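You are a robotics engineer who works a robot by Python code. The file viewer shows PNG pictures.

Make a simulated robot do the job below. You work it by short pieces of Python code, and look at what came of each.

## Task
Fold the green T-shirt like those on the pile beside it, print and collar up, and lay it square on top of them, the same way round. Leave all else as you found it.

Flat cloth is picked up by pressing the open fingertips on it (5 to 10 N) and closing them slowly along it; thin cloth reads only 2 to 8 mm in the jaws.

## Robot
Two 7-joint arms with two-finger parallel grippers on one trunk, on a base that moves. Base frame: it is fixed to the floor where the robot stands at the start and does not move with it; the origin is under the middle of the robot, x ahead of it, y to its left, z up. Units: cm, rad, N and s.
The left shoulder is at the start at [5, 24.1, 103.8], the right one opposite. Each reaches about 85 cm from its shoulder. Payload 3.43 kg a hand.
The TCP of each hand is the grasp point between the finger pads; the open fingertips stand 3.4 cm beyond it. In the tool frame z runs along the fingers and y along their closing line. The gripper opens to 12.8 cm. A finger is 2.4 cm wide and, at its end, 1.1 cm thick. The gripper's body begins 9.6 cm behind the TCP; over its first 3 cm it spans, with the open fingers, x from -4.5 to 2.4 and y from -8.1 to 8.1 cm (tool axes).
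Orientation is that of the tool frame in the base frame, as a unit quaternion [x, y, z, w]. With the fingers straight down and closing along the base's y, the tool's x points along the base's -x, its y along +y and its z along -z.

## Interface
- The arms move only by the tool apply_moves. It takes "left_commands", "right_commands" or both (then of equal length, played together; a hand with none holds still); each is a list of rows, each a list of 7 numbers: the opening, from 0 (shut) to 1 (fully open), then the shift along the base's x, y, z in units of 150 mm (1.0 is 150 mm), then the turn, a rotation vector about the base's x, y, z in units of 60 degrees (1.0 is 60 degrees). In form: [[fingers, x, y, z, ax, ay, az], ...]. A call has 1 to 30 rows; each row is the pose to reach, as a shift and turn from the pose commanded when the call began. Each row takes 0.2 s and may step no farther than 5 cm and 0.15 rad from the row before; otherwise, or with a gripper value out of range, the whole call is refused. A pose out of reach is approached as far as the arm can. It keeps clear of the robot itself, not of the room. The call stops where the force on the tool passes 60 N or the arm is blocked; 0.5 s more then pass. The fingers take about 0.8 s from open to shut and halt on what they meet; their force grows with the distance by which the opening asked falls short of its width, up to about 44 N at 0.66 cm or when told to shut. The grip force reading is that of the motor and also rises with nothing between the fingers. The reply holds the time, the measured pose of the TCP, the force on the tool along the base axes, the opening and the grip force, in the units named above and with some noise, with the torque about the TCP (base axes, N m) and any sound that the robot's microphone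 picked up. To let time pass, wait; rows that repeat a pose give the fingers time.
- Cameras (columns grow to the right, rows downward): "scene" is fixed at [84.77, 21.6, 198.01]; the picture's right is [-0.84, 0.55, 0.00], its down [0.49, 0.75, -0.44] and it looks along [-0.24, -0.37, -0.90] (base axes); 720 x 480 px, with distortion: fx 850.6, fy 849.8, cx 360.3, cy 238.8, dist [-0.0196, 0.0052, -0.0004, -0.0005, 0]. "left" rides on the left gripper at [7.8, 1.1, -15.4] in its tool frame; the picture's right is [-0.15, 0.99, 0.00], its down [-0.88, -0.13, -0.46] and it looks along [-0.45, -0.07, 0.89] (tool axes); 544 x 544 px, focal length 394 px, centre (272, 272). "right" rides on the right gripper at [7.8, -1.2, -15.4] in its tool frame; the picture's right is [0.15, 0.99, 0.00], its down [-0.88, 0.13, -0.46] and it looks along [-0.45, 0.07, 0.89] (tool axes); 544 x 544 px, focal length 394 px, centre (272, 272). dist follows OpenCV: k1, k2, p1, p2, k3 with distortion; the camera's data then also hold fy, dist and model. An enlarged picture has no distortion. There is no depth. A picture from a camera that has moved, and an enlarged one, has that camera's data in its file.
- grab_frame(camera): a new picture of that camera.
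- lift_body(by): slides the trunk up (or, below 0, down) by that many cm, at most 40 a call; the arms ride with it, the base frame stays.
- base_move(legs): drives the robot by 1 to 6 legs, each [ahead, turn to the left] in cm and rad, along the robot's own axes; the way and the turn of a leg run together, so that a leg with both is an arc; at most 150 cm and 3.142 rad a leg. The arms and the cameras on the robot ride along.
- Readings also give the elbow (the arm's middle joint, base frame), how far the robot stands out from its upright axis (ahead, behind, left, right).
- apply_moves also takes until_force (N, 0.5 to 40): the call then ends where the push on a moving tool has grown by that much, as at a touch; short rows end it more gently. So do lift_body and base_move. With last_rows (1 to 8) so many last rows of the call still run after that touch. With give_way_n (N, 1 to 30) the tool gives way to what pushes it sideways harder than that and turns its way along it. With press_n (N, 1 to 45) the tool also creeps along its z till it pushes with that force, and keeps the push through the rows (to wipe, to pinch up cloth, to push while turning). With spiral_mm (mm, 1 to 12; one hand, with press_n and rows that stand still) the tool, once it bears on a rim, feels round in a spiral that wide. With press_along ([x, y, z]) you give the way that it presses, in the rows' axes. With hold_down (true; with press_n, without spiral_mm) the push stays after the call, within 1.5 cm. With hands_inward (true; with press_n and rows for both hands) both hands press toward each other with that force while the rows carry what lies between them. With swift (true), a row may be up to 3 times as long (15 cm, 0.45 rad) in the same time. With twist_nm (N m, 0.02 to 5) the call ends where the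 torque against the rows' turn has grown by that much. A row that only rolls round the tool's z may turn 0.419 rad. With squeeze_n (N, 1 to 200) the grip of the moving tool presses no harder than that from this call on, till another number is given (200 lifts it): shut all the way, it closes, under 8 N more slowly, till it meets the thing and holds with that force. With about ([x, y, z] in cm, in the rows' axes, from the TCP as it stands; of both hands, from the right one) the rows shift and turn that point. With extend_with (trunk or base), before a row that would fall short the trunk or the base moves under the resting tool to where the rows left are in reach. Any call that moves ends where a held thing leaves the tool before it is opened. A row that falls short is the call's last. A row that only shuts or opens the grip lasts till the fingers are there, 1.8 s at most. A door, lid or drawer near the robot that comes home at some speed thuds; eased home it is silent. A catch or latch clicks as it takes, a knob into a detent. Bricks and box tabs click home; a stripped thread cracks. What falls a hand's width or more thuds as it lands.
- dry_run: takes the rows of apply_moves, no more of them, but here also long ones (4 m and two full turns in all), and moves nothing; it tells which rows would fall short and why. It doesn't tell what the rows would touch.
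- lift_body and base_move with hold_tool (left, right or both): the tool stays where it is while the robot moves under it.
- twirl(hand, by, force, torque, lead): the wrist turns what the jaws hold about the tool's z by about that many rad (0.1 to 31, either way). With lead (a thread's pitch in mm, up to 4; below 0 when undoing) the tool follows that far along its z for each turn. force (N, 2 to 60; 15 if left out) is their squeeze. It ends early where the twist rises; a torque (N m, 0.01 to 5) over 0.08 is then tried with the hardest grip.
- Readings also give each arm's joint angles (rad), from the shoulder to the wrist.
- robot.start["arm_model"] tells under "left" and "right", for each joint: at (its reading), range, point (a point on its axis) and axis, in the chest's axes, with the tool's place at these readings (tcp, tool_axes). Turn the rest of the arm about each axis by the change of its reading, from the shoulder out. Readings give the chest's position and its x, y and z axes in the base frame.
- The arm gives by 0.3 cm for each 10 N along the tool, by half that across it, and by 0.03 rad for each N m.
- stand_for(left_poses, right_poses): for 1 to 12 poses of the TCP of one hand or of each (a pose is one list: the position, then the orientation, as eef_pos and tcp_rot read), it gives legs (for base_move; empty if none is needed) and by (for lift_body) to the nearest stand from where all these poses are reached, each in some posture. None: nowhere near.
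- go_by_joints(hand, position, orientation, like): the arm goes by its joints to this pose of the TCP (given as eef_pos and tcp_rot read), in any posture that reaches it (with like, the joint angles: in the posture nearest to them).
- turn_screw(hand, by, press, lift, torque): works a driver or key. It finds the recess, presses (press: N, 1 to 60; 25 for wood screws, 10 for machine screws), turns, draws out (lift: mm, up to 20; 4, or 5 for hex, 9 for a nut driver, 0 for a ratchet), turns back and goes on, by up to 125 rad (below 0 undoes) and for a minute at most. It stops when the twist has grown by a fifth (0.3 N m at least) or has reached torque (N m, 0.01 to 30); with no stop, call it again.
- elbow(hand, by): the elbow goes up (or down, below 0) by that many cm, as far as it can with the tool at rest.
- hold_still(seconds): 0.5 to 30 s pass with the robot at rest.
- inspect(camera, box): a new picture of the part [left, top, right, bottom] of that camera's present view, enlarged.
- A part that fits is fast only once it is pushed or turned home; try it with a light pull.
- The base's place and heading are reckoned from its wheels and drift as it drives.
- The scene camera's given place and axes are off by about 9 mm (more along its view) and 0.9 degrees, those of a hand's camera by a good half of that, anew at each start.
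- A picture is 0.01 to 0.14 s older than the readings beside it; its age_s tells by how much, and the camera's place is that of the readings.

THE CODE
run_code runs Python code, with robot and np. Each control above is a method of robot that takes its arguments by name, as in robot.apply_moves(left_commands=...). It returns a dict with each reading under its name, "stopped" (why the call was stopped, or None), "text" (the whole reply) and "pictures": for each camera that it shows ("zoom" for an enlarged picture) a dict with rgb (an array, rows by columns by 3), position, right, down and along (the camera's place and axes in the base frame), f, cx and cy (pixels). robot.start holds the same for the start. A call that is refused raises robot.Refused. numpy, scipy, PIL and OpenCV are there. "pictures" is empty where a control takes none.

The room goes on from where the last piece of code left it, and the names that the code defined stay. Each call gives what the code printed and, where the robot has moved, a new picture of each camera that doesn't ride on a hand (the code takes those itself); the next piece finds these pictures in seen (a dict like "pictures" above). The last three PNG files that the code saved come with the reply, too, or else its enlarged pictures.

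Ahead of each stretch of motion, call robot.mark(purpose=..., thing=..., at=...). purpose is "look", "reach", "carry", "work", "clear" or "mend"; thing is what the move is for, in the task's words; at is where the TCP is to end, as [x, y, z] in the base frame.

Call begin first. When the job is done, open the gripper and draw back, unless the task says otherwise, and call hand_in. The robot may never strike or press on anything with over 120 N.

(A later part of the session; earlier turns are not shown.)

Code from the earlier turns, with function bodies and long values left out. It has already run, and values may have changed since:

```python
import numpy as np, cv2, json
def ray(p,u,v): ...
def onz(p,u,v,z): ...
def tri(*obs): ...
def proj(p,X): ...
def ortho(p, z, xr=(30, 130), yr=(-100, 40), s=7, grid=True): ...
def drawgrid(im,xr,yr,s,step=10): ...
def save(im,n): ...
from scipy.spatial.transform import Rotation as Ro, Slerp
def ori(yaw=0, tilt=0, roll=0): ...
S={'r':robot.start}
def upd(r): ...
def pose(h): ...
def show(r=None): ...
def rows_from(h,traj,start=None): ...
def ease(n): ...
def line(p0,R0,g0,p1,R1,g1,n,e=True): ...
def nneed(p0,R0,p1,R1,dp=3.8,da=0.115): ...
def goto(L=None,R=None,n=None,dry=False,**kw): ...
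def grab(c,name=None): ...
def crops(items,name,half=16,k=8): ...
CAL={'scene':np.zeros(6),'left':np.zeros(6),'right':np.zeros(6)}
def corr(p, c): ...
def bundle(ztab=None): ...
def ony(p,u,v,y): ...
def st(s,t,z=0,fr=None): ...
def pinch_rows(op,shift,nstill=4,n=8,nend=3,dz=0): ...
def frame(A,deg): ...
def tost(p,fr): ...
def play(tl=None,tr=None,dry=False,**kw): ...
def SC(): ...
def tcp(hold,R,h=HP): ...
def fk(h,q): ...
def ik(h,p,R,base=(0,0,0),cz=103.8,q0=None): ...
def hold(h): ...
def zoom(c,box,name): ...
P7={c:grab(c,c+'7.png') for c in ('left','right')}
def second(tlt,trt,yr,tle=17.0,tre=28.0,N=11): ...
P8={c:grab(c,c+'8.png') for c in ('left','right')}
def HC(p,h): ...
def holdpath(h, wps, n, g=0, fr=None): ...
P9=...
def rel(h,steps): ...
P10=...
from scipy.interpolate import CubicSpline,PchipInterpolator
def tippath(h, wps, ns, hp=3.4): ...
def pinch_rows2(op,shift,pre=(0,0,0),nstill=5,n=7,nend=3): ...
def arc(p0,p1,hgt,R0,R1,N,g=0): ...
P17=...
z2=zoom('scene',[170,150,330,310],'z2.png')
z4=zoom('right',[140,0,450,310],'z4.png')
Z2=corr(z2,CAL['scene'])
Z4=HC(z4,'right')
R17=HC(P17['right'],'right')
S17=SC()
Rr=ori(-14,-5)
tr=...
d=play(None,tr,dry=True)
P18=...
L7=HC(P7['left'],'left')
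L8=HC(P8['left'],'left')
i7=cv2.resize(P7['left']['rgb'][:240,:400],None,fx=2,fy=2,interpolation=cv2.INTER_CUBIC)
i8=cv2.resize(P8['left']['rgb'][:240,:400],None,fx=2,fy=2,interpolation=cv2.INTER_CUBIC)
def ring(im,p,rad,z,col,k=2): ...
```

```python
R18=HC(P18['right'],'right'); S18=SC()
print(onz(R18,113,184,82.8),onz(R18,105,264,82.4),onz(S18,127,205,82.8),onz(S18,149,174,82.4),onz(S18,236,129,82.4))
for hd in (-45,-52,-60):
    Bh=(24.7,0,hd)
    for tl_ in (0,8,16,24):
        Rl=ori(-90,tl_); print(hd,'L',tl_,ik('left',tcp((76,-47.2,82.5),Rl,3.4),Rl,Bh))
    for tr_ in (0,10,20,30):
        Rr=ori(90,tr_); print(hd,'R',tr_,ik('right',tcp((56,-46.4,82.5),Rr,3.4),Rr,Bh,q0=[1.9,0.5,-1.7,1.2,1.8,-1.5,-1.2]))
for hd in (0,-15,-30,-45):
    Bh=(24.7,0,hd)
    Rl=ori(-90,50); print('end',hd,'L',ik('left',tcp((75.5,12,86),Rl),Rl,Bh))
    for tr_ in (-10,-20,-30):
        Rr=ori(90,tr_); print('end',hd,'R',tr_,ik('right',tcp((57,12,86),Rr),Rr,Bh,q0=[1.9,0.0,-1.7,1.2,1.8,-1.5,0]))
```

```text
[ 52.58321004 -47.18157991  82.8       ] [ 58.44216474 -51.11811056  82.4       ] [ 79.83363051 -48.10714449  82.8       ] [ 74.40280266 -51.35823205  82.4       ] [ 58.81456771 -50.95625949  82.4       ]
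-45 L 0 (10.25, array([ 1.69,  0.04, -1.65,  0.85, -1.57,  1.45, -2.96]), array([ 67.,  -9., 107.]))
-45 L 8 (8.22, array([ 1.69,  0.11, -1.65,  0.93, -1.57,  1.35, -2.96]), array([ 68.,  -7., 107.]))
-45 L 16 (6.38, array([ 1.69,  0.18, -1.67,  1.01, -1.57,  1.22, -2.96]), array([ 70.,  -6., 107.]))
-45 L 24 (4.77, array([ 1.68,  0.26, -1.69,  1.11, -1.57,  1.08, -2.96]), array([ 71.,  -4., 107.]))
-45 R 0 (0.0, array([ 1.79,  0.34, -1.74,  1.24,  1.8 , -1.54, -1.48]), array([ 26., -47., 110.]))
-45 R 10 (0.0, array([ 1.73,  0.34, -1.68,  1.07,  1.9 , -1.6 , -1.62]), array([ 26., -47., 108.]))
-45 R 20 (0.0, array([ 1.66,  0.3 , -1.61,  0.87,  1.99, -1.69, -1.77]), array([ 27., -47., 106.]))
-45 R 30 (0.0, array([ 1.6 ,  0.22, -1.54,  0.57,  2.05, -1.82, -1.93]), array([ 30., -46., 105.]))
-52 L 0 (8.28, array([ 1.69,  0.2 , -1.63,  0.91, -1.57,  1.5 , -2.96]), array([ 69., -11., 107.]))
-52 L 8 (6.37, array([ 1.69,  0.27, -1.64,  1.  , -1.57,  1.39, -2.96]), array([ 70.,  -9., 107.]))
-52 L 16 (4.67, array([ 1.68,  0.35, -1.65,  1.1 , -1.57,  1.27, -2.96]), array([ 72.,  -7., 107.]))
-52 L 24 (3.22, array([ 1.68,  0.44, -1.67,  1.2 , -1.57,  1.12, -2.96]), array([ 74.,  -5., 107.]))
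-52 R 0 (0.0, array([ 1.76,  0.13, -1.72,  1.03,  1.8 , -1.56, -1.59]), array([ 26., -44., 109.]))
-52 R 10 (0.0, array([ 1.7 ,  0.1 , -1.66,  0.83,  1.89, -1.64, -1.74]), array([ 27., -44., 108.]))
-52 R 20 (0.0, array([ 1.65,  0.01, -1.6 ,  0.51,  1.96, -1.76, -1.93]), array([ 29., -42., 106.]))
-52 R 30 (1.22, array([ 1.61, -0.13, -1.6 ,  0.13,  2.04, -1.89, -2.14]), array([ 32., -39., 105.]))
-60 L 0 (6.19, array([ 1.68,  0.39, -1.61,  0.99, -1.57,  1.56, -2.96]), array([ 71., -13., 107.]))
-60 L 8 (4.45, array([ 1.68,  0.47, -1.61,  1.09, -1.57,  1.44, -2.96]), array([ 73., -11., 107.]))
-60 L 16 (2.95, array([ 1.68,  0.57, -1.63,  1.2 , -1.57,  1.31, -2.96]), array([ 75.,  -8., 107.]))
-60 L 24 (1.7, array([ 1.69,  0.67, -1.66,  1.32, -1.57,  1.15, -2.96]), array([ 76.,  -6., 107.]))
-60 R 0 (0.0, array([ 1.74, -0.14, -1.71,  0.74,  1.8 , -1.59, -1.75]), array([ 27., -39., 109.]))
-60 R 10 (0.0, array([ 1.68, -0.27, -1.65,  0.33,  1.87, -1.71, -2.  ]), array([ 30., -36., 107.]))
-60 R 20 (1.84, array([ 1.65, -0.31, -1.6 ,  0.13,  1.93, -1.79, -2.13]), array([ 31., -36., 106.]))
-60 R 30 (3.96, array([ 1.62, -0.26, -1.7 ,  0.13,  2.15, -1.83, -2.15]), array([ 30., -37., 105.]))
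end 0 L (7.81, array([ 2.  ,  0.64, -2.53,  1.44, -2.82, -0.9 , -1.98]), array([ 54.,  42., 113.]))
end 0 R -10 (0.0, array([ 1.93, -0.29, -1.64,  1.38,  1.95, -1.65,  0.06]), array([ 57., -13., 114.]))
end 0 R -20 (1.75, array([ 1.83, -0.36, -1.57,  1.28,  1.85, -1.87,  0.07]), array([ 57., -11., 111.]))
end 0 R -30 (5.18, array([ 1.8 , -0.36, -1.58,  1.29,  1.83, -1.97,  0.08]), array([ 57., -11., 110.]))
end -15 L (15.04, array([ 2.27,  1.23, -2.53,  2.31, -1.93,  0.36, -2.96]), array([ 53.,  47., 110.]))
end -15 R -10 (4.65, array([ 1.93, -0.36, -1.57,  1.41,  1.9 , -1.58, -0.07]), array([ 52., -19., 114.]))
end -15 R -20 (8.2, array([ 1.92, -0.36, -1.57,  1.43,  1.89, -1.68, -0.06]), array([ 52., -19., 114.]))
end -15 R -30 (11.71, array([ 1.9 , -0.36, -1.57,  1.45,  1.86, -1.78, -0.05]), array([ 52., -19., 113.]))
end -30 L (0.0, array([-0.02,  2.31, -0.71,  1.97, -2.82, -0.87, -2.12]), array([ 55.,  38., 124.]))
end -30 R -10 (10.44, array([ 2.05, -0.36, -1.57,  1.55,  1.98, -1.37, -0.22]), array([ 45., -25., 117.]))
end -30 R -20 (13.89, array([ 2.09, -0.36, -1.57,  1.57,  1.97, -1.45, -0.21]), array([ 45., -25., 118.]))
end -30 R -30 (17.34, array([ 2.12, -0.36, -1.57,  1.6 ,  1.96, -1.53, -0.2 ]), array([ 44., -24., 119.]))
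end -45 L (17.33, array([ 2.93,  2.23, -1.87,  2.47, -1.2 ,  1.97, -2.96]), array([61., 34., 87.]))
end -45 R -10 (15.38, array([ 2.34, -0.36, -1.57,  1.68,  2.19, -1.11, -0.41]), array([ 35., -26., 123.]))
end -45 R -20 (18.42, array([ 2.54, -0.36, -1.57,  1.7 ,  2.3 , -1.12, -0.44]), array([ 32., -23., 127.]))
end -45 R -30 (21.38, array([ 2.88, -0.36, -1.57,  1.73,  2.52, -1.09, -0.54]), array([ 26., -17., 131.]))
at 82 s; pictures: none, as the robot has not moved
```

```python
for hd in (-45,-52):
    Bh=(24.7,0,hd)
    for tl_ in (0,-8,-16,-24):
        Rl=ori(90,tl_); print(hd,'L',tl_,ik('left',tcp((76,-47.2,82.5),Rl,3.4),Rl,Bh,q0=[1.8,0.1,-1.7,0.8,-1.3,1.4,-0.3]))
for hd in (0,10,20,28):
    Bh=(24.7,0,hd)
    for tl_ in (-45,-55):
        Rl=ori(90,tl_); print('end',hd,'L',tl_,ik('left',tcp((75.5,12,86),Rl),Rl,Bh,q0=[1.8,0.5,-1.7,1.2,-0.6,1.6,-0.5]))
    for tr_ in (-20,-30,-40,-50):
        Rr=ori(90,tr_); print('end',hd,'R',tr_,ik('right',tcp((57,12,86),Rr),Rr,Bh,q0=[1.9,0.0,-1.7,1.2,1.8,-1.5,0]))
```

```text
-45 L 0 (5.62, array([ 1.67, -0.25, -1.75,  0.13, -1.37,  1.53, -0.4 ]), array([ 59., -14., 106.]))
-45 L -8 (3.0, array([ 1.67, -0.23, -1.72,  0.13, -1.34,  1.45, -0.43]), array([ 60., -14., 106.]))
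-45 L -16 (0.42, array([ 1.66, -0.2 , -1.7 ,  0.13, -1.3 ,  1.38, -0.46]), array([ 61., -13., 106.]))
-45 L -24 (0.0, array([ 1.68,  0.12, -1.7 ,  0.71, -1.33,  1.16, -0.21]), array([ 68.,  -7., 107.]))
-52 L 0 (3.27, array([ 1.68, -0.14, -1.88,  0.13, -1.24,  1.57, -0.4 ]), array([ 61., -17., 107.]))
-52 L -8 (0.64, array([ 1.67, -0.11, -1.74,  0.13, -1.32,  1.51, -0.43]), array([ 61., -16., 107.]))
-52 L -16 (0.0, array([ 1.71,  0.2 , -1.74,  0.7 , -1.33,  1.31, -0.18]), array([ 69., -11., 108.]))
-52 L -24 (0.0, array([ 1.71,  0.37, -1.73,  0.99, -1.38,  1.13, -0.06]), array([ 72.,  -6., 108.]))
end 0 L -45 (0.0, array([ 1.63,  0.9 , -1.63,  1.56, -0.86,  1.12, -1.08]), array([ 50.,  47., 105.]))
end 0 L -55 (0.0, array([ 1.5 ,  0.95, -1.56,  1.53, -0.72,  1.08, -1.25]), array([ 49.,  48., 102.]))
end 0 R -20 (1.75, array([ 1.83, -0.36, -1.57,  1.28,  1.85, -1.87,  0.07]), array([ 57., -11., 111.]))
end 0 R -30 (5.18, array([ 1.8 , -0.36, -1.58,  1.29,  1.83, -1.97,  0.08]), array([ 57., -11., 110.]))
end 0 R -40 (8.63, array([ 1.86, -0.36, -1.68,  1.3 ,  1.92, -1.97,  0.07]), array([ 57., -11., 112.]))
end 0 R -50 (12.18, array([ 1.91, -0.36, -1.76,  1.34,  1.99, -1.97,  0.06]), array([ 57., -11., 113.]))
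end 10 L -45 (0.0, array([ 1.6 ,  0.6 , -1.6 ,  1.33, -0.84,  1.18, -1.16]), array([ 49.,  45., 105.]))
end 10 L -55 (0.0, array([ 1.49,  0.64, -1.52,  1.3 , -0.73,  1.16, -1.29]), array([ 48.,  46., 102.]))
end 10 R -20 (0.0, array([ 1.93, -0.24, -1.71,  1.35,  2.02, -1.78,  0.15]), array([ 60.,  -9., 114.]))
end 10 R -30 (0.59, array([ 1.86, -0.36, -1.71,  1.18,  1.97, -1.97,  0.12]), array([ 58.,  -6., 112.]))
end 10 R -40 (4.2, array([ 1.91, -0.36, -1.81,  1.21,  2.06, -1.97,  0.1 ]), array([ 58.,  -6., 113.]))
end 10 R -50 (7.88, array([ 1.94, -0.36, -1.9 ,  1.25,  2.13, -1.97,  0.09]), array([ 58.,  -6., 113.]))
end 20 L -45 (0.0, array([ 1.6 ,  0.28, -1.59,  1.06, -0.8 ,  1.27, -1.26]), array([ 47.,  41., 105.]))
end 20 L -55 (0.0, array([ 1.5 ,  0.32, -1.52,  1.02, -0.71,  1.27, -1.38]), array([ 47.,  42., 102.]))
end 20 R -20 (0.0, array([ 1.95, -0.04, -1.75,  1.54,  2.06, -1.74,  0.29]), array([ 64.,  -8., 115.]))
end 20 R -30 (0.0, array([ 1.92, -0.18, -1.79,  1.35,  2.09, -1.89,  0.24]), array([ 62.,  -4., 114.]))
end 20 R -40 (0.0, array([ 1.96, -0.35, -1.98,  1.14,  2.23, -1.97,  0.11]), array([ 58.,  -0., 114.]))
end 20 R -50 (3.61, array([ 1.98, -0.36, -2.07,  1.19,  2.29, -1.97,  0.09]), array([ 58.,  -0., 114.]))
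end 28 L -45 (0.0, array([ 1.6 ,  0.  , -1.61,  0.76, -0.76,  1.38, -1.38]), array([ 46.,  37., 105.]))
end 28 L -55 (0.0, array([ 1.51,  0.03, -1.55,  0.71, -0.67,  1.4 , -1.48]), array([ 46.,  37., 102.]))
end 28 R -20 (0.0, array([ 1.98,  0.12, -1.79,  1.68,  2.09, -1.7 ,  0.39]), array([ 67.,  -7., 116.]))
end 28 R -30 (0.0, array([ 1.94, -0.01, -1.83,  1.5 ,  2.14, -1.84,  0.34]), array([ 65.,  -3., 115.]))
end 28 R -40 (0.0, array([ 1.92, -0.15, -1.92,  1.32,  2.2 , -1.97,  0.27]), array([ 63.,   0., 113.]))
end 28 R -50 (0.3, array([ 2.02, -0.36, -2.23,  1.15,  2.45, -1.97,  0.07]), array([ 58.,   4., 115.]))
at 82 s; pictures: none, as the robot has not moved
```

```python
def ori2(th,phi,yaw=90): return Ro.from_euler('y',-phi,degrees=True)*ori(yaw,th)
qL=[1.8,0.1,-1.7,0.8,-1.3,1.4,-0.3]; qR=[1.8,0.2,-1.7,1.2,1.8,-1.5,-0.8]
for y,h in ((-36,14),(-28,21),(-20,25),(-12,25),(-4,19),(3,12)):
  for phi in (0,25):
    for thl,thr in ((-10,5),):
      out=[]
      for hd in (-48,-20,0,8):
        Bh=(24.7,0,hd); Rl=ori2(thl,phi);Rr=ori2(thr,phi)
        out.append((ik('left',tcp((75,y,82.5+h),Rl),Rl,Bh,q0=qL)[0],ik('right',tcp((57.2,y,82.5+h),Rr),Rr,Bh,q0=qR)[0]))
      print(y,h,phi,out)
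```

```text
-36 14 0 [(0.0, 0.0), (5.09, 0.0), (13.74, 0.0), (17.42, 3.56)]
-36 14 25 [(0.0, 0.0), (1.86, 0.0), (10.98, 0.0), (14.65, 0.0)]
-28 21 0 [(0.0, 0.0), (1.84, 0.0), (9.42, 0.0), (12.76, 0.0)]
-28 21 25 [(0.0, 0.0), (0.0, 0.0), (5.59, 0.0), (8.92, 0.0)]
-20 25 0 [(0.0, 0.0), (0.0, 0.0), (5.6, 0.0), (8.64, 0.0)]
-20 25 25 [(0.0, 0.0), (0.0, 0.0), (0.65, 0.0), (3.74, 0.0)]
-12 25 0 [(0.0, 0.0), (0.0, 0.0), (1.44, 0.0), (4.3, 0.0)]
-12 25 25 [(0.0, 0.0), (0.0, 0.0), (0.0, 0.0), (0.0, 0.0)]
-4 19 0 [(0.0, 1.09), (0.0, 0.0), (0.0, 0.0), (0.0, 0.0)]
-4 19 25 [(0.0, 0.0), (0.0, 0.0), (0.0, 0.0), (0.0, 0.0)]
3 12 0 [(0.0, 4.91), (0.0, 0.0), (0.0, 0.0), (0.0, 0.0)]
3 12 25 [(0.25, 0.0), (0.0, 0.0), (0.0, 0.0), (0.0, 0.0)]
at 82 s; pictures: none, as the robot has not moved
```

```python
robot.mark(purpose='reach',thing='shoulders of the green T-shirt',at=[76.2,-46.3,86.5])
r=upd(robot.base_move(legs=[[0,-0.87]])); show()
OP3=4.0
Rl=ori(90,-14); Rr=ori(90,12)
def plan_tip(h,wps,n):
    # smooth path through waypoints with near-even steps
    p0,R0=pose(h); Ps=np.array([p0+3.4*R0.apply([0,0,1])]+[w[0] for w in wps],float); Rs=[R0]+[w[1] for w in wps]
    c=[max(np.linalg.norm(Ps[i+1]-Ps[i])/4.0,(Rs[i+1]*Rs[i].inv()).magnitude()/0.13,1e-3)*(wps[i][3] if len(wps[i])>3 else 1) for i in range(len(wps))]
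    u=np.concatenate([[0],np.cumsum(c)]); tot=u[-1]; u/=tot
    cs=PchipInterpolator(u,Ps);slp=Slerp(u,Ro.concatenate(Rs))
    g0=S['r'][h+'_width'] if S['r'][h+'_width']>1.3 else 0
    G=[g0]+[w[2] for w in wps]
    t=np.arange(1,n+1)/n; fs=0.8*t+0.2*(3*t**2-2*t**3)
    return [(tcp(cs(f),slp(min(f,1)),3.4),slp(min(f,1)),float(np.interp(f,u,G))/12.8) for f in fs]
def chk(h,tr):
    p,R=pose(h); m=0;ma=0
    for q,Q,g in tr:
        m=max(m,np.linalg.norm(q-p)); ma=max(ma,(Q*R.inv()).magnitude()); p,R=q,Q
    return round(m,2),round(ma,3)
tl=plan_tip('left',[((76.8,-44,90),ori(75,-12),OP3),((76.8,-47.2,84.6),Rl,OP3)],24)
tr=plan_tip('right',[((53,-47.5,91),ori(72,10),OP3),((55.6,-46.2,84.6),Rr,OP3)],24)
print(chk('left',tl),chk('right',tr)); d=play(tl,tr,dry=True)
```

```text
t 85.1 stopped None base [24.77, -0.26, -0.86] chest [24.7, -0.02, 103.67] out [51.0, 28.0, 44.0, 61.0]
left [66.14, -27.67, 97.59] z [ 0.09 -0.1  -0.99] F [1.7, 1.5, 1.2] w 4.55 g 0.1 q [2.295, 0.49, -2.004, 1.627, -1.061, 1.433, -2.133] el [70.2, 4.1, 121.7]
right [18.05, -47.29, 96.38] z [ 0.   -0.01 -1.  ] F [-0.5, 1.3, -0.5] w 4.97 g 0.0 q [2.253, 1.405, -1.707, 2.129, 1.965, -1.955, 1.234] el [-9.4, -43.7, 107.9]
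(np.float64(2.36), 0.111) (np.float64(2.73), 0.131)
every row is in reach
at 85 s; pictures: scene
```

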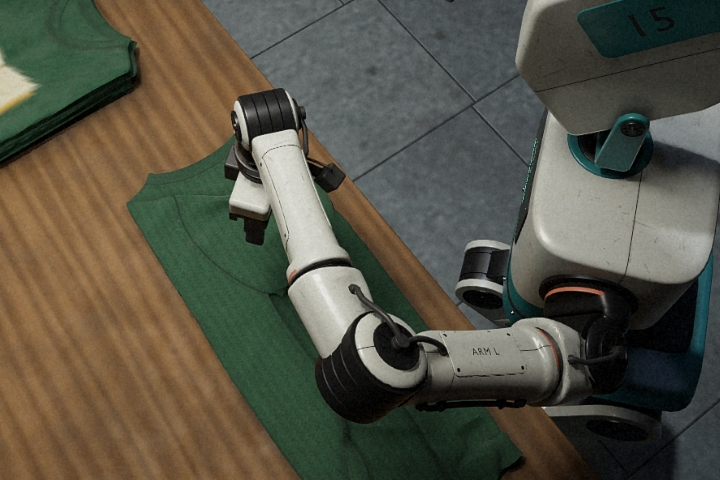

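```python
play(tl,tr)
P19={c:grab(c,c+'19.png') for c in ('left','right')}
iL=ortho(HC(P19['left'],'left'),82.7,xr=(48,86),yr=(-62,-34),s=18); iR=ortho(HC(P19['right'],'right'),82.7,xr=(48,86),yr=(-62,-34),s=18)
save(np.hstack([iL,iR]),'o.png')
```

```text
t 90.5 stopped None base [24.77, -0.26, -0.86] chest [24.72, -0.03, 103.59] out [73.0, 28.0, 30.0, 35.0]
left [76.6, -46.28, 87.88] z [ 0.   -0.24 -0.97] F [-0.8, 0.7, 0.4] w 3.96 g 0.1 q [1.747, -0.11, -2.182, 0.199, -0.817, 1.407, -0.449] el [62.3, -14.2, 107.9]
right [55.62, -46.85, 87.9] z [-0.01  0.21 -0.98] F [0.0, -0.1, -0.2] w 4.07 g 0.1 q [1.696, 0.202, -1.55, 0.909, 1.848, -1.716, -1.689] el [26.5, -45.5, 107.5]
at 91 s; pictures: scene, left19.png, right19.png, o.png
```

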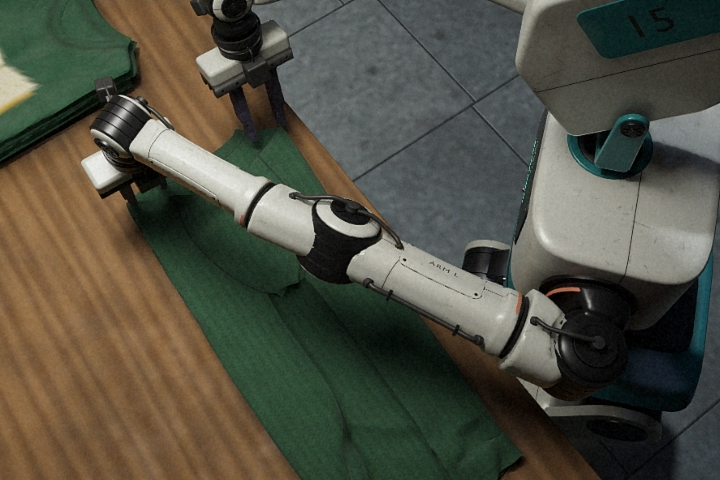

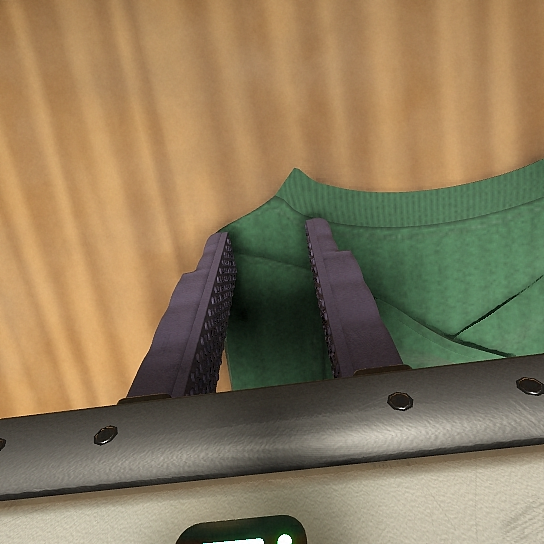

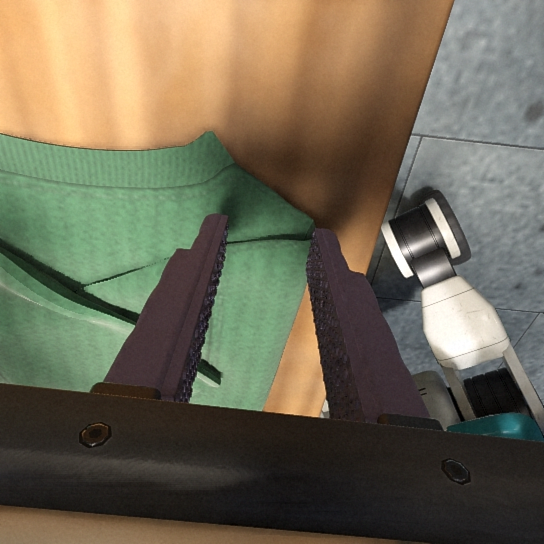

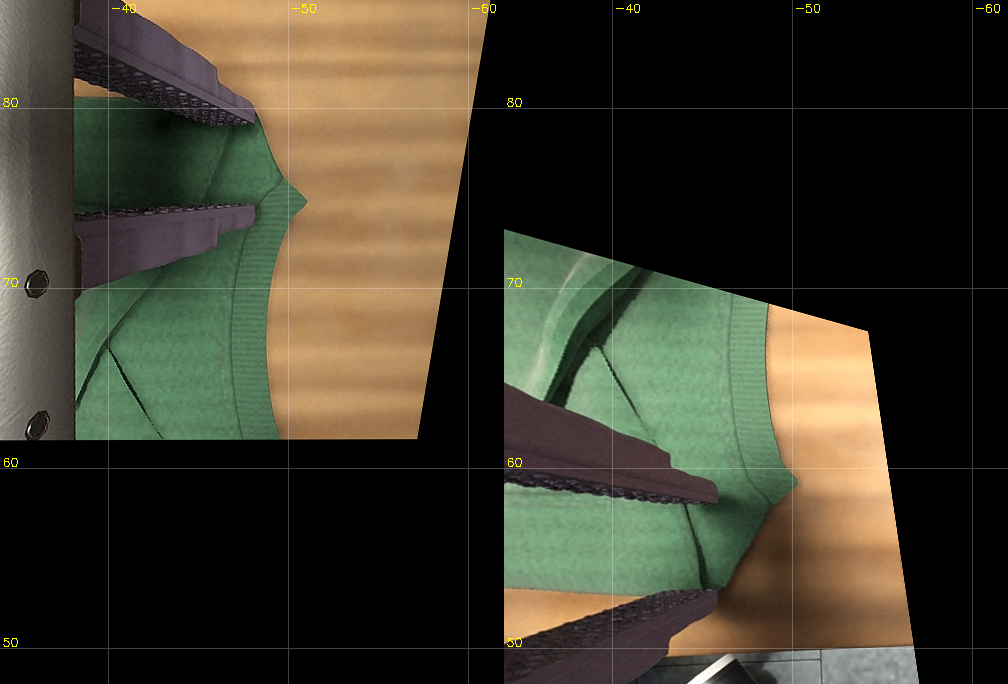

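```python
Rl=ori(90,-16); Rr=ori(90,12)
tl=tippath('left',[((77.3,-45.8,83.1),Rl,OP3)],[3]); tr=tippath('right',[((56.2,-44.6,83.1),Rr,OP3)],[3])
play(tl,tr)
rl=pinch_rows2(OP3,(-1.5,0),(0,0,-0.4),nstill=5,n=6); rr=pinch_rows2(OP3,(1.5,0),(0,0,-0.4),nstill=5,n=6)
d=robot.dry_run(left_commands=rl,right_commands=rr); print(d['text'])
if 'every row' in d['text']:
    r=upd(robot.apply_moves(left_commands=rl,right_commands=rr,press_n=8)); show()
P20={c:grab(c,c+'20.png') for c in ('left','right')}
```

```text
t 91.8 stopped None base [24.77, -0.26, -0.86] chest [24.71, -0.03, 103.7] out [72.0, 28.0, 32.0, 35.0]
left [77.44, -44.97, 86.38] z [ 0.   -0.28 -0.96] F [0.4, 1.5, 0.0] w 3.96 g 0.2 q [1.822, 0.079, -2.161, 0.585, -0.873, 1.225, -0.328] el [66.7, -10.4, 110.3]
right [56.13, -45.4, 86.45] z [ 0.    0.21 -0.98] F [0.0, 1.4, -0.4] w 4.07 g 0.0 q [1.669, 0.204, -1.55, 0.962, 1.841, -1.676, -1.646] el [26.5, -45.6, 106.7]
every row is in reach
t 94.9 stopped None base [24.77, -0.26, -0.86] chest [24.63, 0.05, 103.7] out [72.0, 28.0, 33.0, 33.0]
left [76.21, -45.12, 85.98] z [ 0.01 -0.28 -0.96] F [3.1, 1.4, 7.2] w 0.4 g 12.6 q [1.84, 0.094, -2.164, 0.67, -0.888, 1.178, -0.272] el [66.9, -10.0, 110.8]
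right [57.58, -45.23, 85.78] z [ 0.    0.21 -0.98] F [-3.9, -0.4, 8.4] w 0.74 g 5.7 q [1.653, 0.14, -1.546, 0.867, 1.82, -1.676, -1.674] el [28.2, -44.5, 106.3]
at 97 s; pictures: scene, left20.png, right20.png
```

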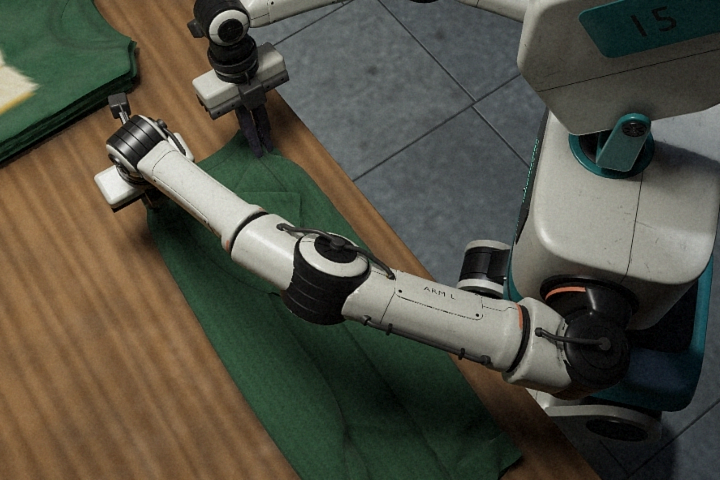

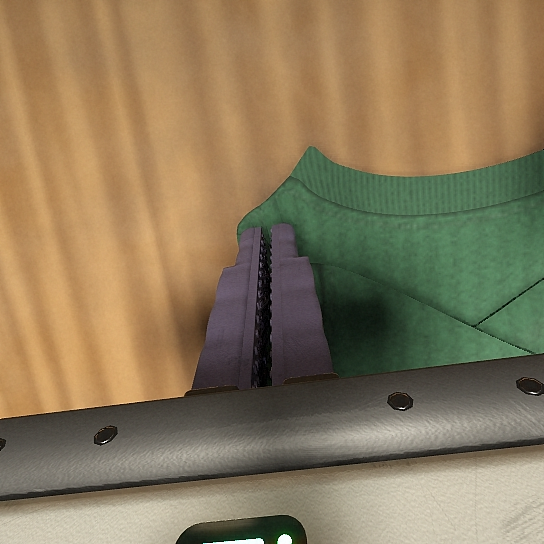

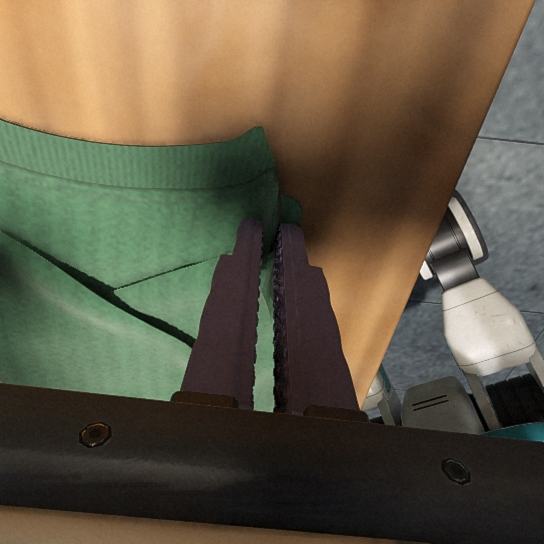

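```python
def plan_hold(h,wps,n,g=0,lin=0.6):
    p0=hold(h);R0=pose(h)[1]; Ps=np.array([p0]+[w[0] for w in wps],float); Rs=Ro.concatenate([R0]+[w[1] for w in wps])
    u=np.linspace(0,1,len(Ps)) if len(wps[0])<3 else np.array([0]+[w[2] for w in wps],float)
    cs=CubicSpline(u,Ps,bc_type='natural') if len(Ps)>2 else PchipInterpolator(u,Ps);slp=Slerp(u,Rs)
    t=np.arange(1,n+1)/n; fs=lin*t+(1-lin)*(3*t**2-2*t**3)
    return [(tcp(cs(f),slp(min(f,1))),slp(min(f,1)),g) for f in fs]
hl=hold('left');hr=hold('right');print(hl,hr)
tl=plan_hold('left',[((76.2,-41.5,90.5),ori2(-16,3)),((76.2,-33,99),ori2(-15,10)),((76.1,-22,106),ori2(-14,17)),((76.0,-10.5,106),ori2(-14,22))],18)
tr=plan_hold('right',[((57.6,-40.5,90.5),ori2(11,3)),((57.6,-32,99),ori2(10,10)),((57.5,-21,106),ori2(9,17)),((57.4,-9.6,106),ori2(8,22))],18)
print(chk('left',tl),chk('right',tr)); d=play(tl,tr,dry=True)
for hd in (-49,-20,0,8): print(hd,ik('left',tl[-1][0],tl[-1][1],(24.7,0,hd)),ik('right',tr[-1][0],tr[-1][1],(24.7,0,hd)))
if 'every row' in d['text']:
    robot.mark(purpose='work',thing='green T-shirt: fold the collar half onto the hem half',at=list(map(float,tr[-1][0])))
    play(tl[:6],tr[:6])
    P21={c:grab(c,c+'21.png') for c in ('left','right')}
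```

```text
[ 76.22819612 -45.85148419  83.48508522] [ 57.58885589 -44.68865637  83.23699614]
(np.float64(3.6), 0.033) (np.float64(3.62), 0.033)
every row is in reach
-49 (0.0, array([ 2.71,  1.06, -2.  ,  1.99, -1.27,  1.71,  0.07]), array([ 71.,  23., 119.])) (0.0, array([ 2.15, -0.09, -1.22,  1.54,  1.94, -1.49, -0.66]), array([ 30., -36., 121.]))
-20 (0.0, array([ 2.51,  0.4 , -2.  ,  1.56, -1.05,  1.28, -0.25]), array([ 58.,  25., 127.])) (0.0, array([ 2.21,  0.37, -1.29,  1.89,  1.98, -1.57, -0.28]), array([ 40., -41., 122.]))
0 (0.0, array([ 2.37, -0.01, -1.86,  1.17, -0.96,  1.27, -0.49]), array([ 52.,  22., 125.])) (0.0, array([ 2.33,  0.68, -1.34,  2.11,  2.08, -1.67, -0.05]), array([ 48., -42., 122.]))
8 (0.0, array([ 2.33, -0.19, -1.81,  0.98, -0.92,  1.29, -0.61]), array([ 49.,  20., 124.])) (0.0, array([ 2.4 ,  0.8 , -1.35,  2.18,  2.14, -1.72,  0.05]), array([ 51., -42., 121.]))
t 99.6 stopped None base [24.77, -0.26, -0.86] chest [24.72, -0.05, 103.69] out [67.0, 28.0, 39.0, 35.0]
left [75.82, -39.32, 94.12] z [ 0.07 -0.27 -0.96] F [0.8, 1.7, -0.6] w 0.34 g 9.5 q [2.112, 0.284, -2.183, 1.068, -0.941, 1.201, -0.126] el [68.9, -3.4, 118.3]
right [57.48, -39.63, 94.35] z [ 0.08  0.19 -0.98] F [-0.3, 1.9, -0.7] w 0.43 g 43.7 q [1.789, 0.195, -1.464, 1.126, 1.883, -1.693, -1.45] el [26.3, -45.0, 110.51]
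at 100 s; pictures: scene, left21.png, right21.png
```

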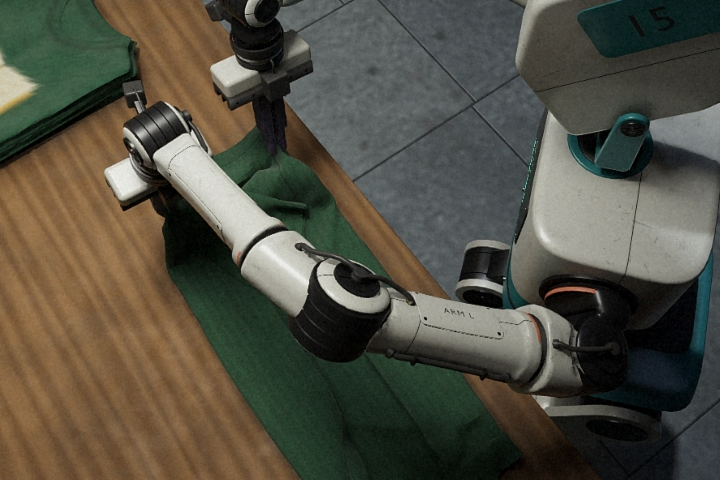

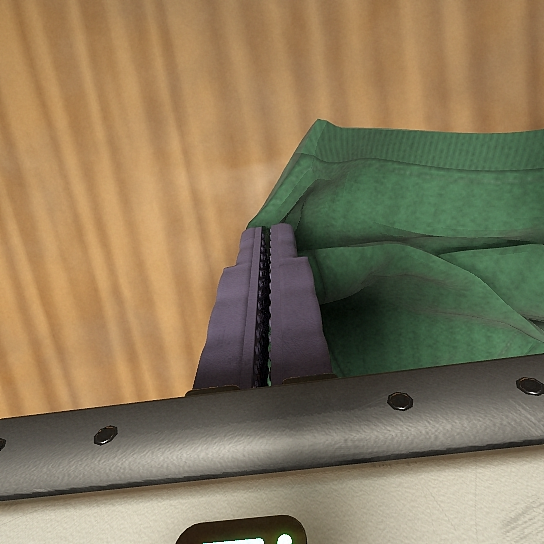

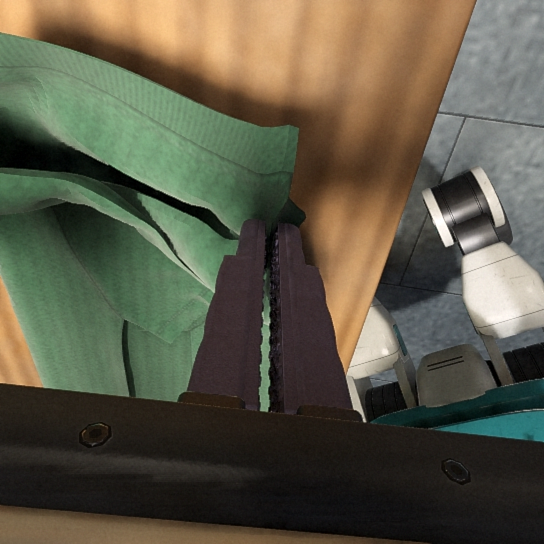

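```python
tl=plan_hold('left',[((77.6,-32,99.5),ori2(-15,10)),((78.5,-22,106),ori2(-14,17)),((78.6,-10.7,106),ori2(-14,22))],12)
tr=plan_hold('right',[((57.6,-31,99.5),ori2(10,10)),((57.5,-21,106),ori2(9,17)),((57.4,-9.6,106),ori2(8,22))],12)
print(chk('left',tl),chk('right',tr)); d=play(tl,tr,dry=True)
for hd in (8,): print(hd,ik('left',tl[-1][0],tl[-1][1],(24.7,0,hd)),ik('right',tr[-1][0],tr[-1][1],(24.7,0,hd)))
if 'every row' in d['text']:
    play(tl,tr)
    P22={c:grab(c,c+'22.png') for c in ('left','right')}
```

```text
(np.float64(3.65), 0.037) (np.float64(3.67), 0.037)
every row is in reach
8 (0.0, array([ 2.29, -0.27, -1.84,  0.8 , -0.9 ,  1.32, -0.71]), array([ 50.,  18., 123.])) (0.0, array([ 2.38,  0.8 , -1.33,  2.18,  2.14, -1.73,  0.05]), array([ 51., -42., 121.]))
t 103.2 stopped None base [24.77, -0.26, -0.86] chest [24.7, -0.05, 103.76] out [45.0, 28.0, 58.0, 30.0]
left [77.55, -10.14, 108.32] z [ 0.36 -0.25 -0.9 ] F [0.2, 1.4, -0.1] w 0.32 g 9.8 q [2.69, 1.077, -2.016, 1.93, -1.311, 1.702, -0.002] el [71.4, 23.3, 118.0]
right [56.4, -9.86, 108.34] z [ 0.37  0.14 -0.92] F [0.0, 3.2, -1.2] w 0.41 g 43.6 q [2.161, -0.084, -1.229, 1.545, 1.948, -1.478, -0.665] el [29.6, -35.7, 121.4]
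at 105 s; pictures: scene, left22.png, right22.png
```

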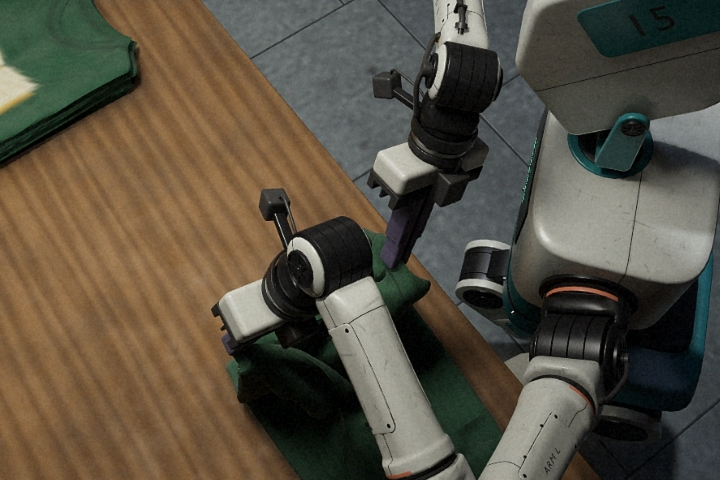

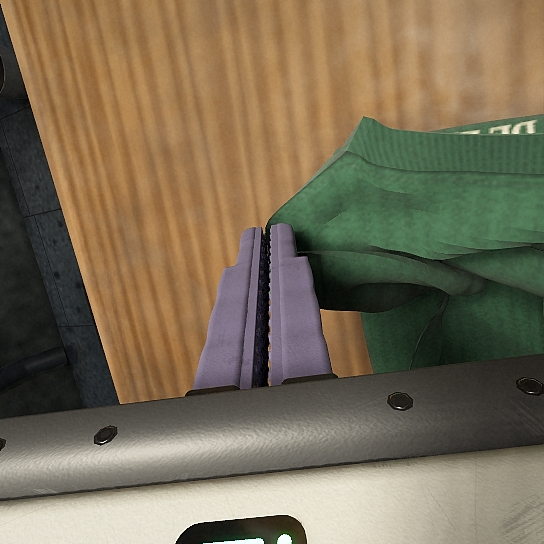

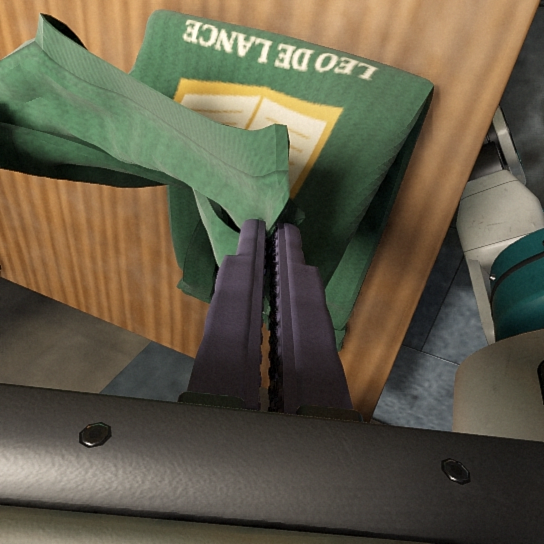

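```python
R22=HC(P22['right'],'right'); print(onz(R22,152,12,83.5),onz(R22,433,85,83.5),onz(R22,290,42,83.5))
r=upd(robot.base_move(legs=[[0,0.95]],hold_tool='both')); show()
P23={c:grab(c,c+'23.png') for c in ('left','right')}
R23=HC(P23['right'],'right')
```

```text
[ 80.99509059 -15.95087306  83.5       ] [ 53.24427153 -14.9761701   83.5       ] [ 66.249398   -15.87735062  83.5       ]
t 113.2 stopped None base [24.69, -0.29, 0.082] chest [24.71, -0.03, 103.72] out [55.0, 28.0, 30.0, 50.0]
left [77.52, -10.87, 108.28] z [ 0.36 -0.24 -0.9 ] F [-1.0, 0.4, -1.5] w 0.32 g 9.3 q [2.213, -0.187, -1.679, 0.871, -1.115, 1.393, -0.621] el [52.5, 18.7, 121.6]
right [56.34, -10.26, 108.42] z [ 0.37  0.14 -0.92] F [-1.4, 3.7, 0.1] w 0.41 g 44.7 q [2.325, 0.747, -1.292, 2.152, 2.107, -1.733, 0.03] el [50.3, -41.9, 120.6]
at 115 s; pictures: scene, left23.png, right23.png
```

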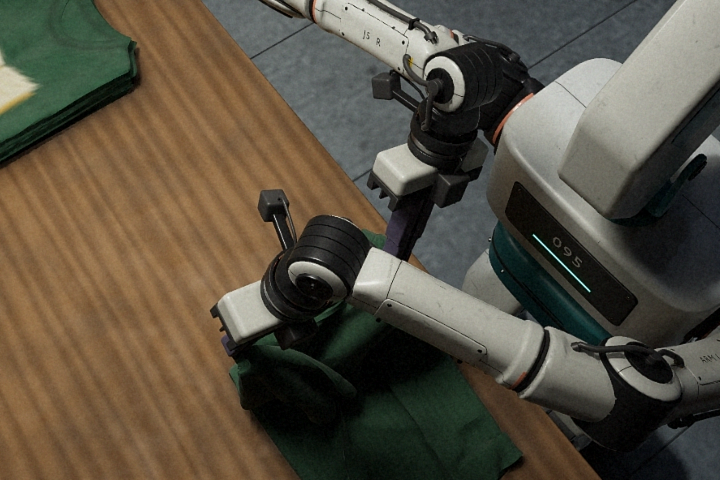

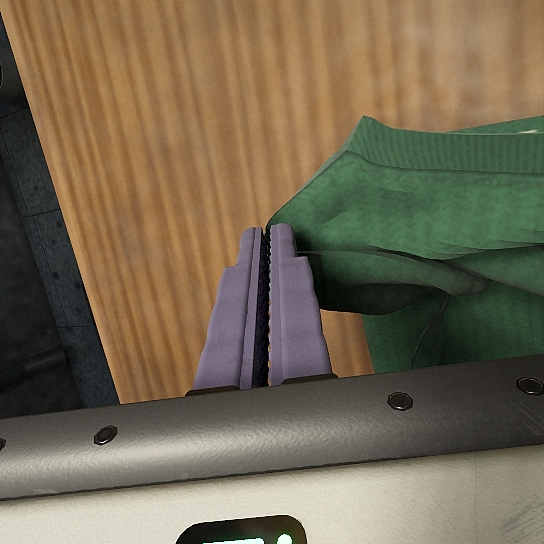

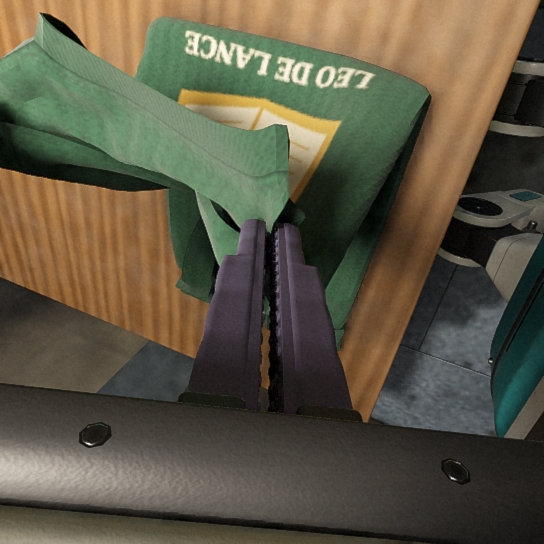

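```python
print(onz(R23,156,17,83.5),onz(R23,430,93,83.5),hold('left'),hold('right'))
for thr,phr in ((-30,0),(-26,0),(-22,0),(-22,8),(-16,5)):
    tl=plan_hold('left',[((78.7,-3.8,101),ori2(-26,14)),((78.8,2.8,94),ori2(-39,6)),((78.8,8.0,86.8),ori2(-52,0))],14)
    tr=plan_hold('right',[((57.5,-2.8,101),ori2(8+(thr-8)*0.3,15)),((57.6,3.8,94),ori2(8+(thr-8)*0.65,7+phr/2)),((57.6,9.0,86.8),ori2(thr,phr))],14)
    print(thr,phr,chk('left',tl),chk('right',tr)); d=play(tl,tr,dry=True)
    if 'every row' in d['text']:
        robot.mark(purpose='work',thing='green T-shirt: fold the collar half onto the hem half',at=list(map(float,tr[-1][0])))
        play(tl,tr)
        P24={c:grab(c,c+'24.png') for c in ('left','right')}
        save(ortho(SC(),83.5,xr=(40,95),yr=(-35,30),s=12),'o.png'); break
```

```text
[ 80.2704344  -16.31594532  83.5       ] [ 53.02958909 -14.77490993  83.5       ] [ 78.44722415 -11.50251048 105.93475249] [ 57.29798184  -9.9082041  106.02865928]
-30 0 (np.float64(2.63), 0.068) (np.float64(2.62), 0.069)
right hand would fall short: row 12, 13, 14 (row 12: the arm would meet the robot's body; short by 0.5 cm and 0.017 rad; no clear posture reaches the last pose from here; it does with the tool turned by [0.192, 0.157, -0.087] rad about the base axes; with extend_with the robot looks for a place from which the rows are in reach)
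-26 0 (np.float64(2.63), 0.068) (np.float64(2.6), 0.064)
right hand would fall short: row 14 (row 14: the arm would meet the robot's body; short by 0.7 cm and 0.017 rad; no clear posture reaches the last pose from here; it does with the tool turned by [0.192, 0.175, -0.087] rad about the base axes; with extend_with the robot looks for a place from which the rows are in reach)
-22 0 (np.float64(2.63), 0.068) (np.float64(2.59), 0.059)
every row is in reach
t 120.9 stopped None base [24.69, -0.29, 0.082] chest [24.7, -0.04, 103.68] out [62.0, 28.0, 47.0, 30.0]
left [78.77, 10.05, 88.45] z [-0.   -0.79 -0.62] F [-1.6, 2.4, -0.5] w 0.32 g 9.6 q [1.524, 0.634, -1.515, 1.288, -0.799, 1.141, -1.178] el [52.5, 43.2, 102.6]
right [57.57, 9.97, 89.19] z [ 0.   -0.37 -0.93] F [-1.3, -0.2, 2.9] w 0.41 g 43.7 q [1.976, -0.279, -1.723, 1.346, 2.037, -1.794, 0.068] el [57.7, -11.1, 114.9]
at 121 s; pictures: scene, left24.png, right24.png, o.png
```

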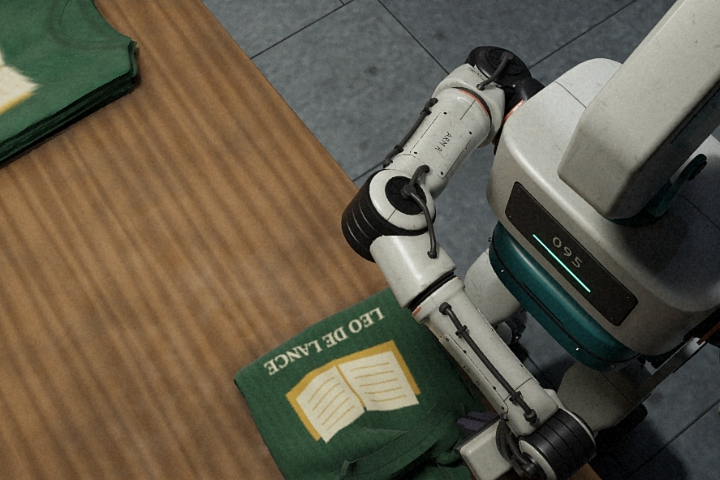

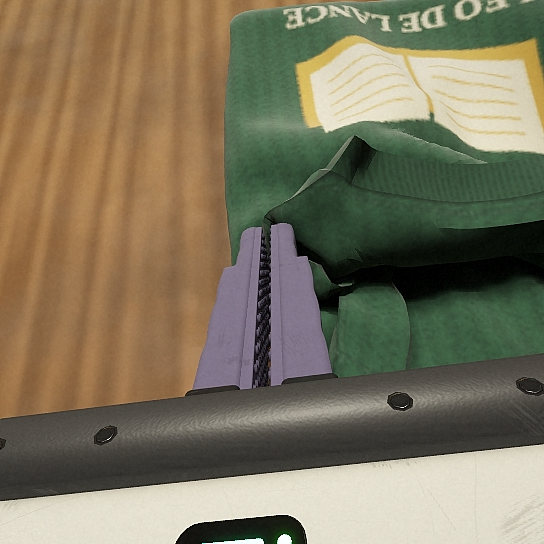

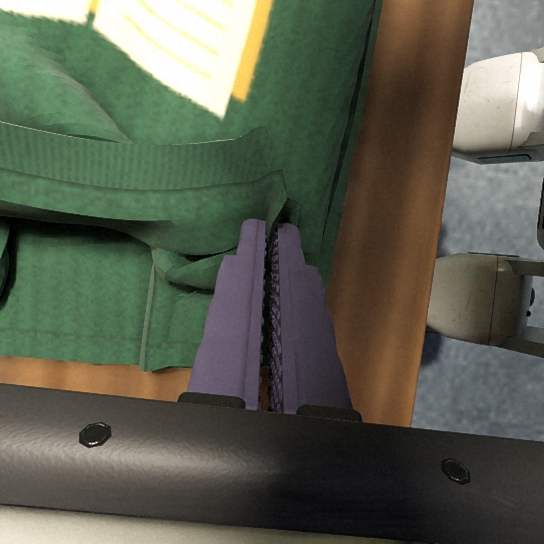

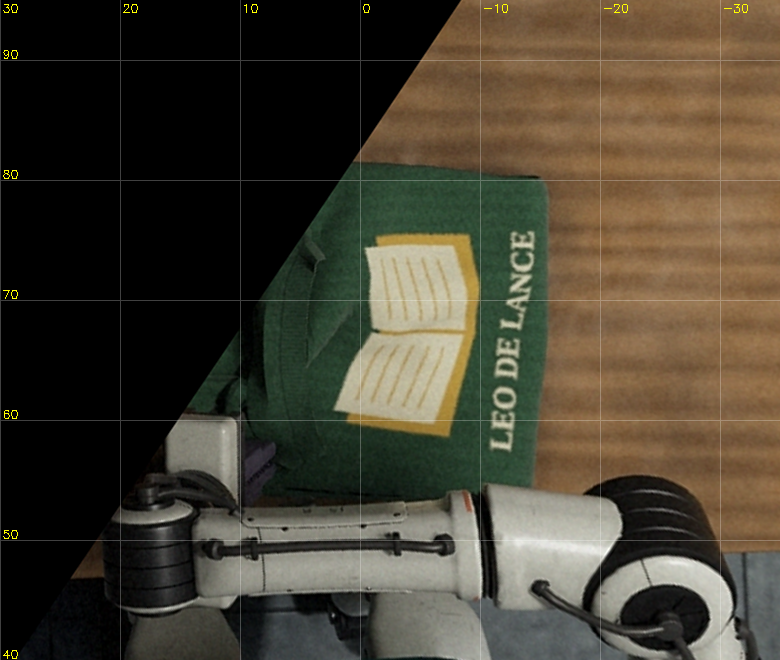

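```python
z2=zoom('scene',[220,280,520,480],'z2.png'); z1=zoom('left',[200,0,544,380],'z1.png')
L24=HC(P24['left'],'left');R24=HC(P24['right'],'right');S24=SC()
for nm,l,s in [('book far top',(304,125),(318,441)),('spine top',(432,115),(366,409)),('book far bot',(296,62),(286,394)),('neck far',(357,135),(352,460)),('fold far',(233,14),(234,378)),('text end',(285,28),(267,364))]:
    Xp,e=tri((L24,*l),(S24,*s)); print(nm,np.round(Xp,1),np.round(e,2))
for nm,l,s in [('book near top',(225,117),(418,405)),('spine top',(90,20),(366,409))]:
    Xp,e=tri((R24,*l),(S24,*s)); print(nm,np.round(Xp,1),np.round(e,2))
print(tri((L24,432,115),(R24,90,20)))
print(onz(R24,140,368,82.6),onz(R24,0,356,82.6))
```

```text
book far top [75.7 -0.5 86.6] [0.31 0.31]
spine top [67.8 -0.8 85.3] [0.22 0.22]
book far bot [75.5 -8.7 84.6] [0.14 0.14]
neck far [73.8  4.7 90.6] [0.29 0.29]
fold far [ 80.1 -14.4  85.3] [0.11 0.11]
text end [ 75.6 -14.1  83.7] [0.37 0.37]
book near top [61.   2.3 82.8] [0.06 0.06]
spine top [67.7 -0.6 85.4] [0.16 0.16]
(array([67.94319592, -0.71615643, 85.20225558]), [np.float64(0.21331154656607604), np.float64(0.2133115465660776)])
[64.26796533 17.64982582 82.6       ] [72.42127987 17.87108186 82.6       ]
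at 121 s; pictures: z2.png, z1.png
```

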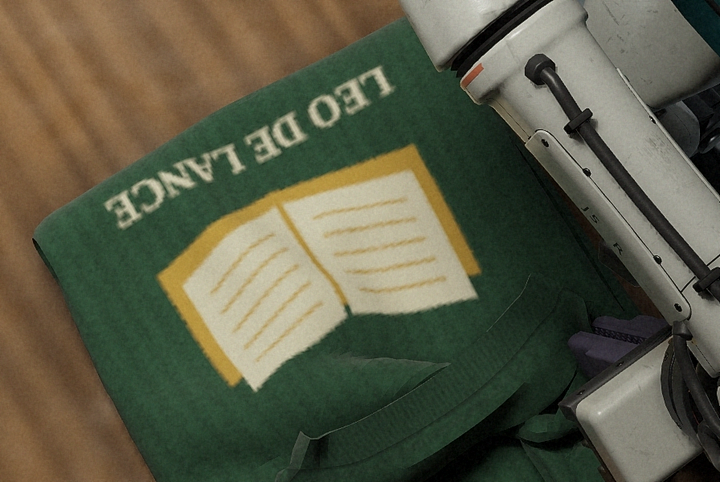

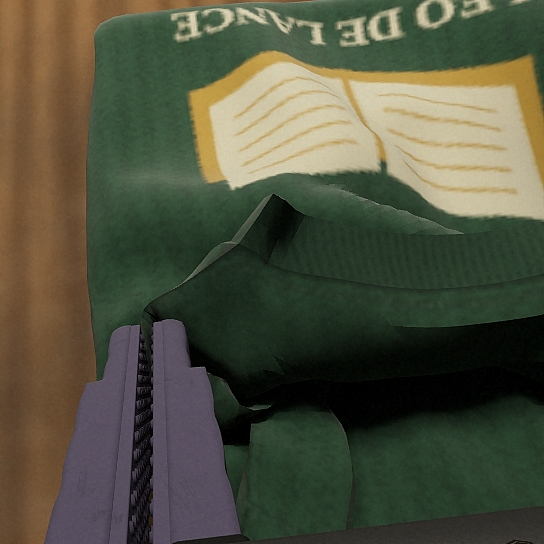

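```python
tl=plan_hold('left',[((78.2,11.6,86.2),ori2(-58,0))],5)
tr=plan_hold('right',[((57.4,9.0,86.0),ori2(-22,0))],5)
d=play(tl,tr,dry=True)
if 'every row' in d['text']:
    play(tl,tr)
    P25={c:grab(c,c+'25.png') for c in ('left','right')}
    z2=zoom('scene',[220,280,520,480],'z2.png')
```

```text
every row is in reach
t 122.7 stopped None base [24.69, -0.29, 0.082] chest [24.7, -0.04, 103.68] out [62.0, 28.0, 50.0, 30.0]
left [78.26, 13.82, 87.55] z [ 0.   -0.85 -0.53] F [-2.7, 1.4, 0.4] w 0.32 g 9.2 q [1.428, 0.724, -1.447, 1.272, -0.719, 1.18, -1.318] el [50.5, 45.4, 100.4]
right [57.45, 9.97, 88.47] z [ 0.   -0.38 -0.93] F [-1.3, -0.1, 2.1] w 0.41 g 44.0 q [1.962, -0.284, -1.733, 1.347, 2.03, -1.787, 0.073] el [57.8, -10.9, 114.5]
at 123 s; pictures: scene, left25.png, right25.png, z2.png
```

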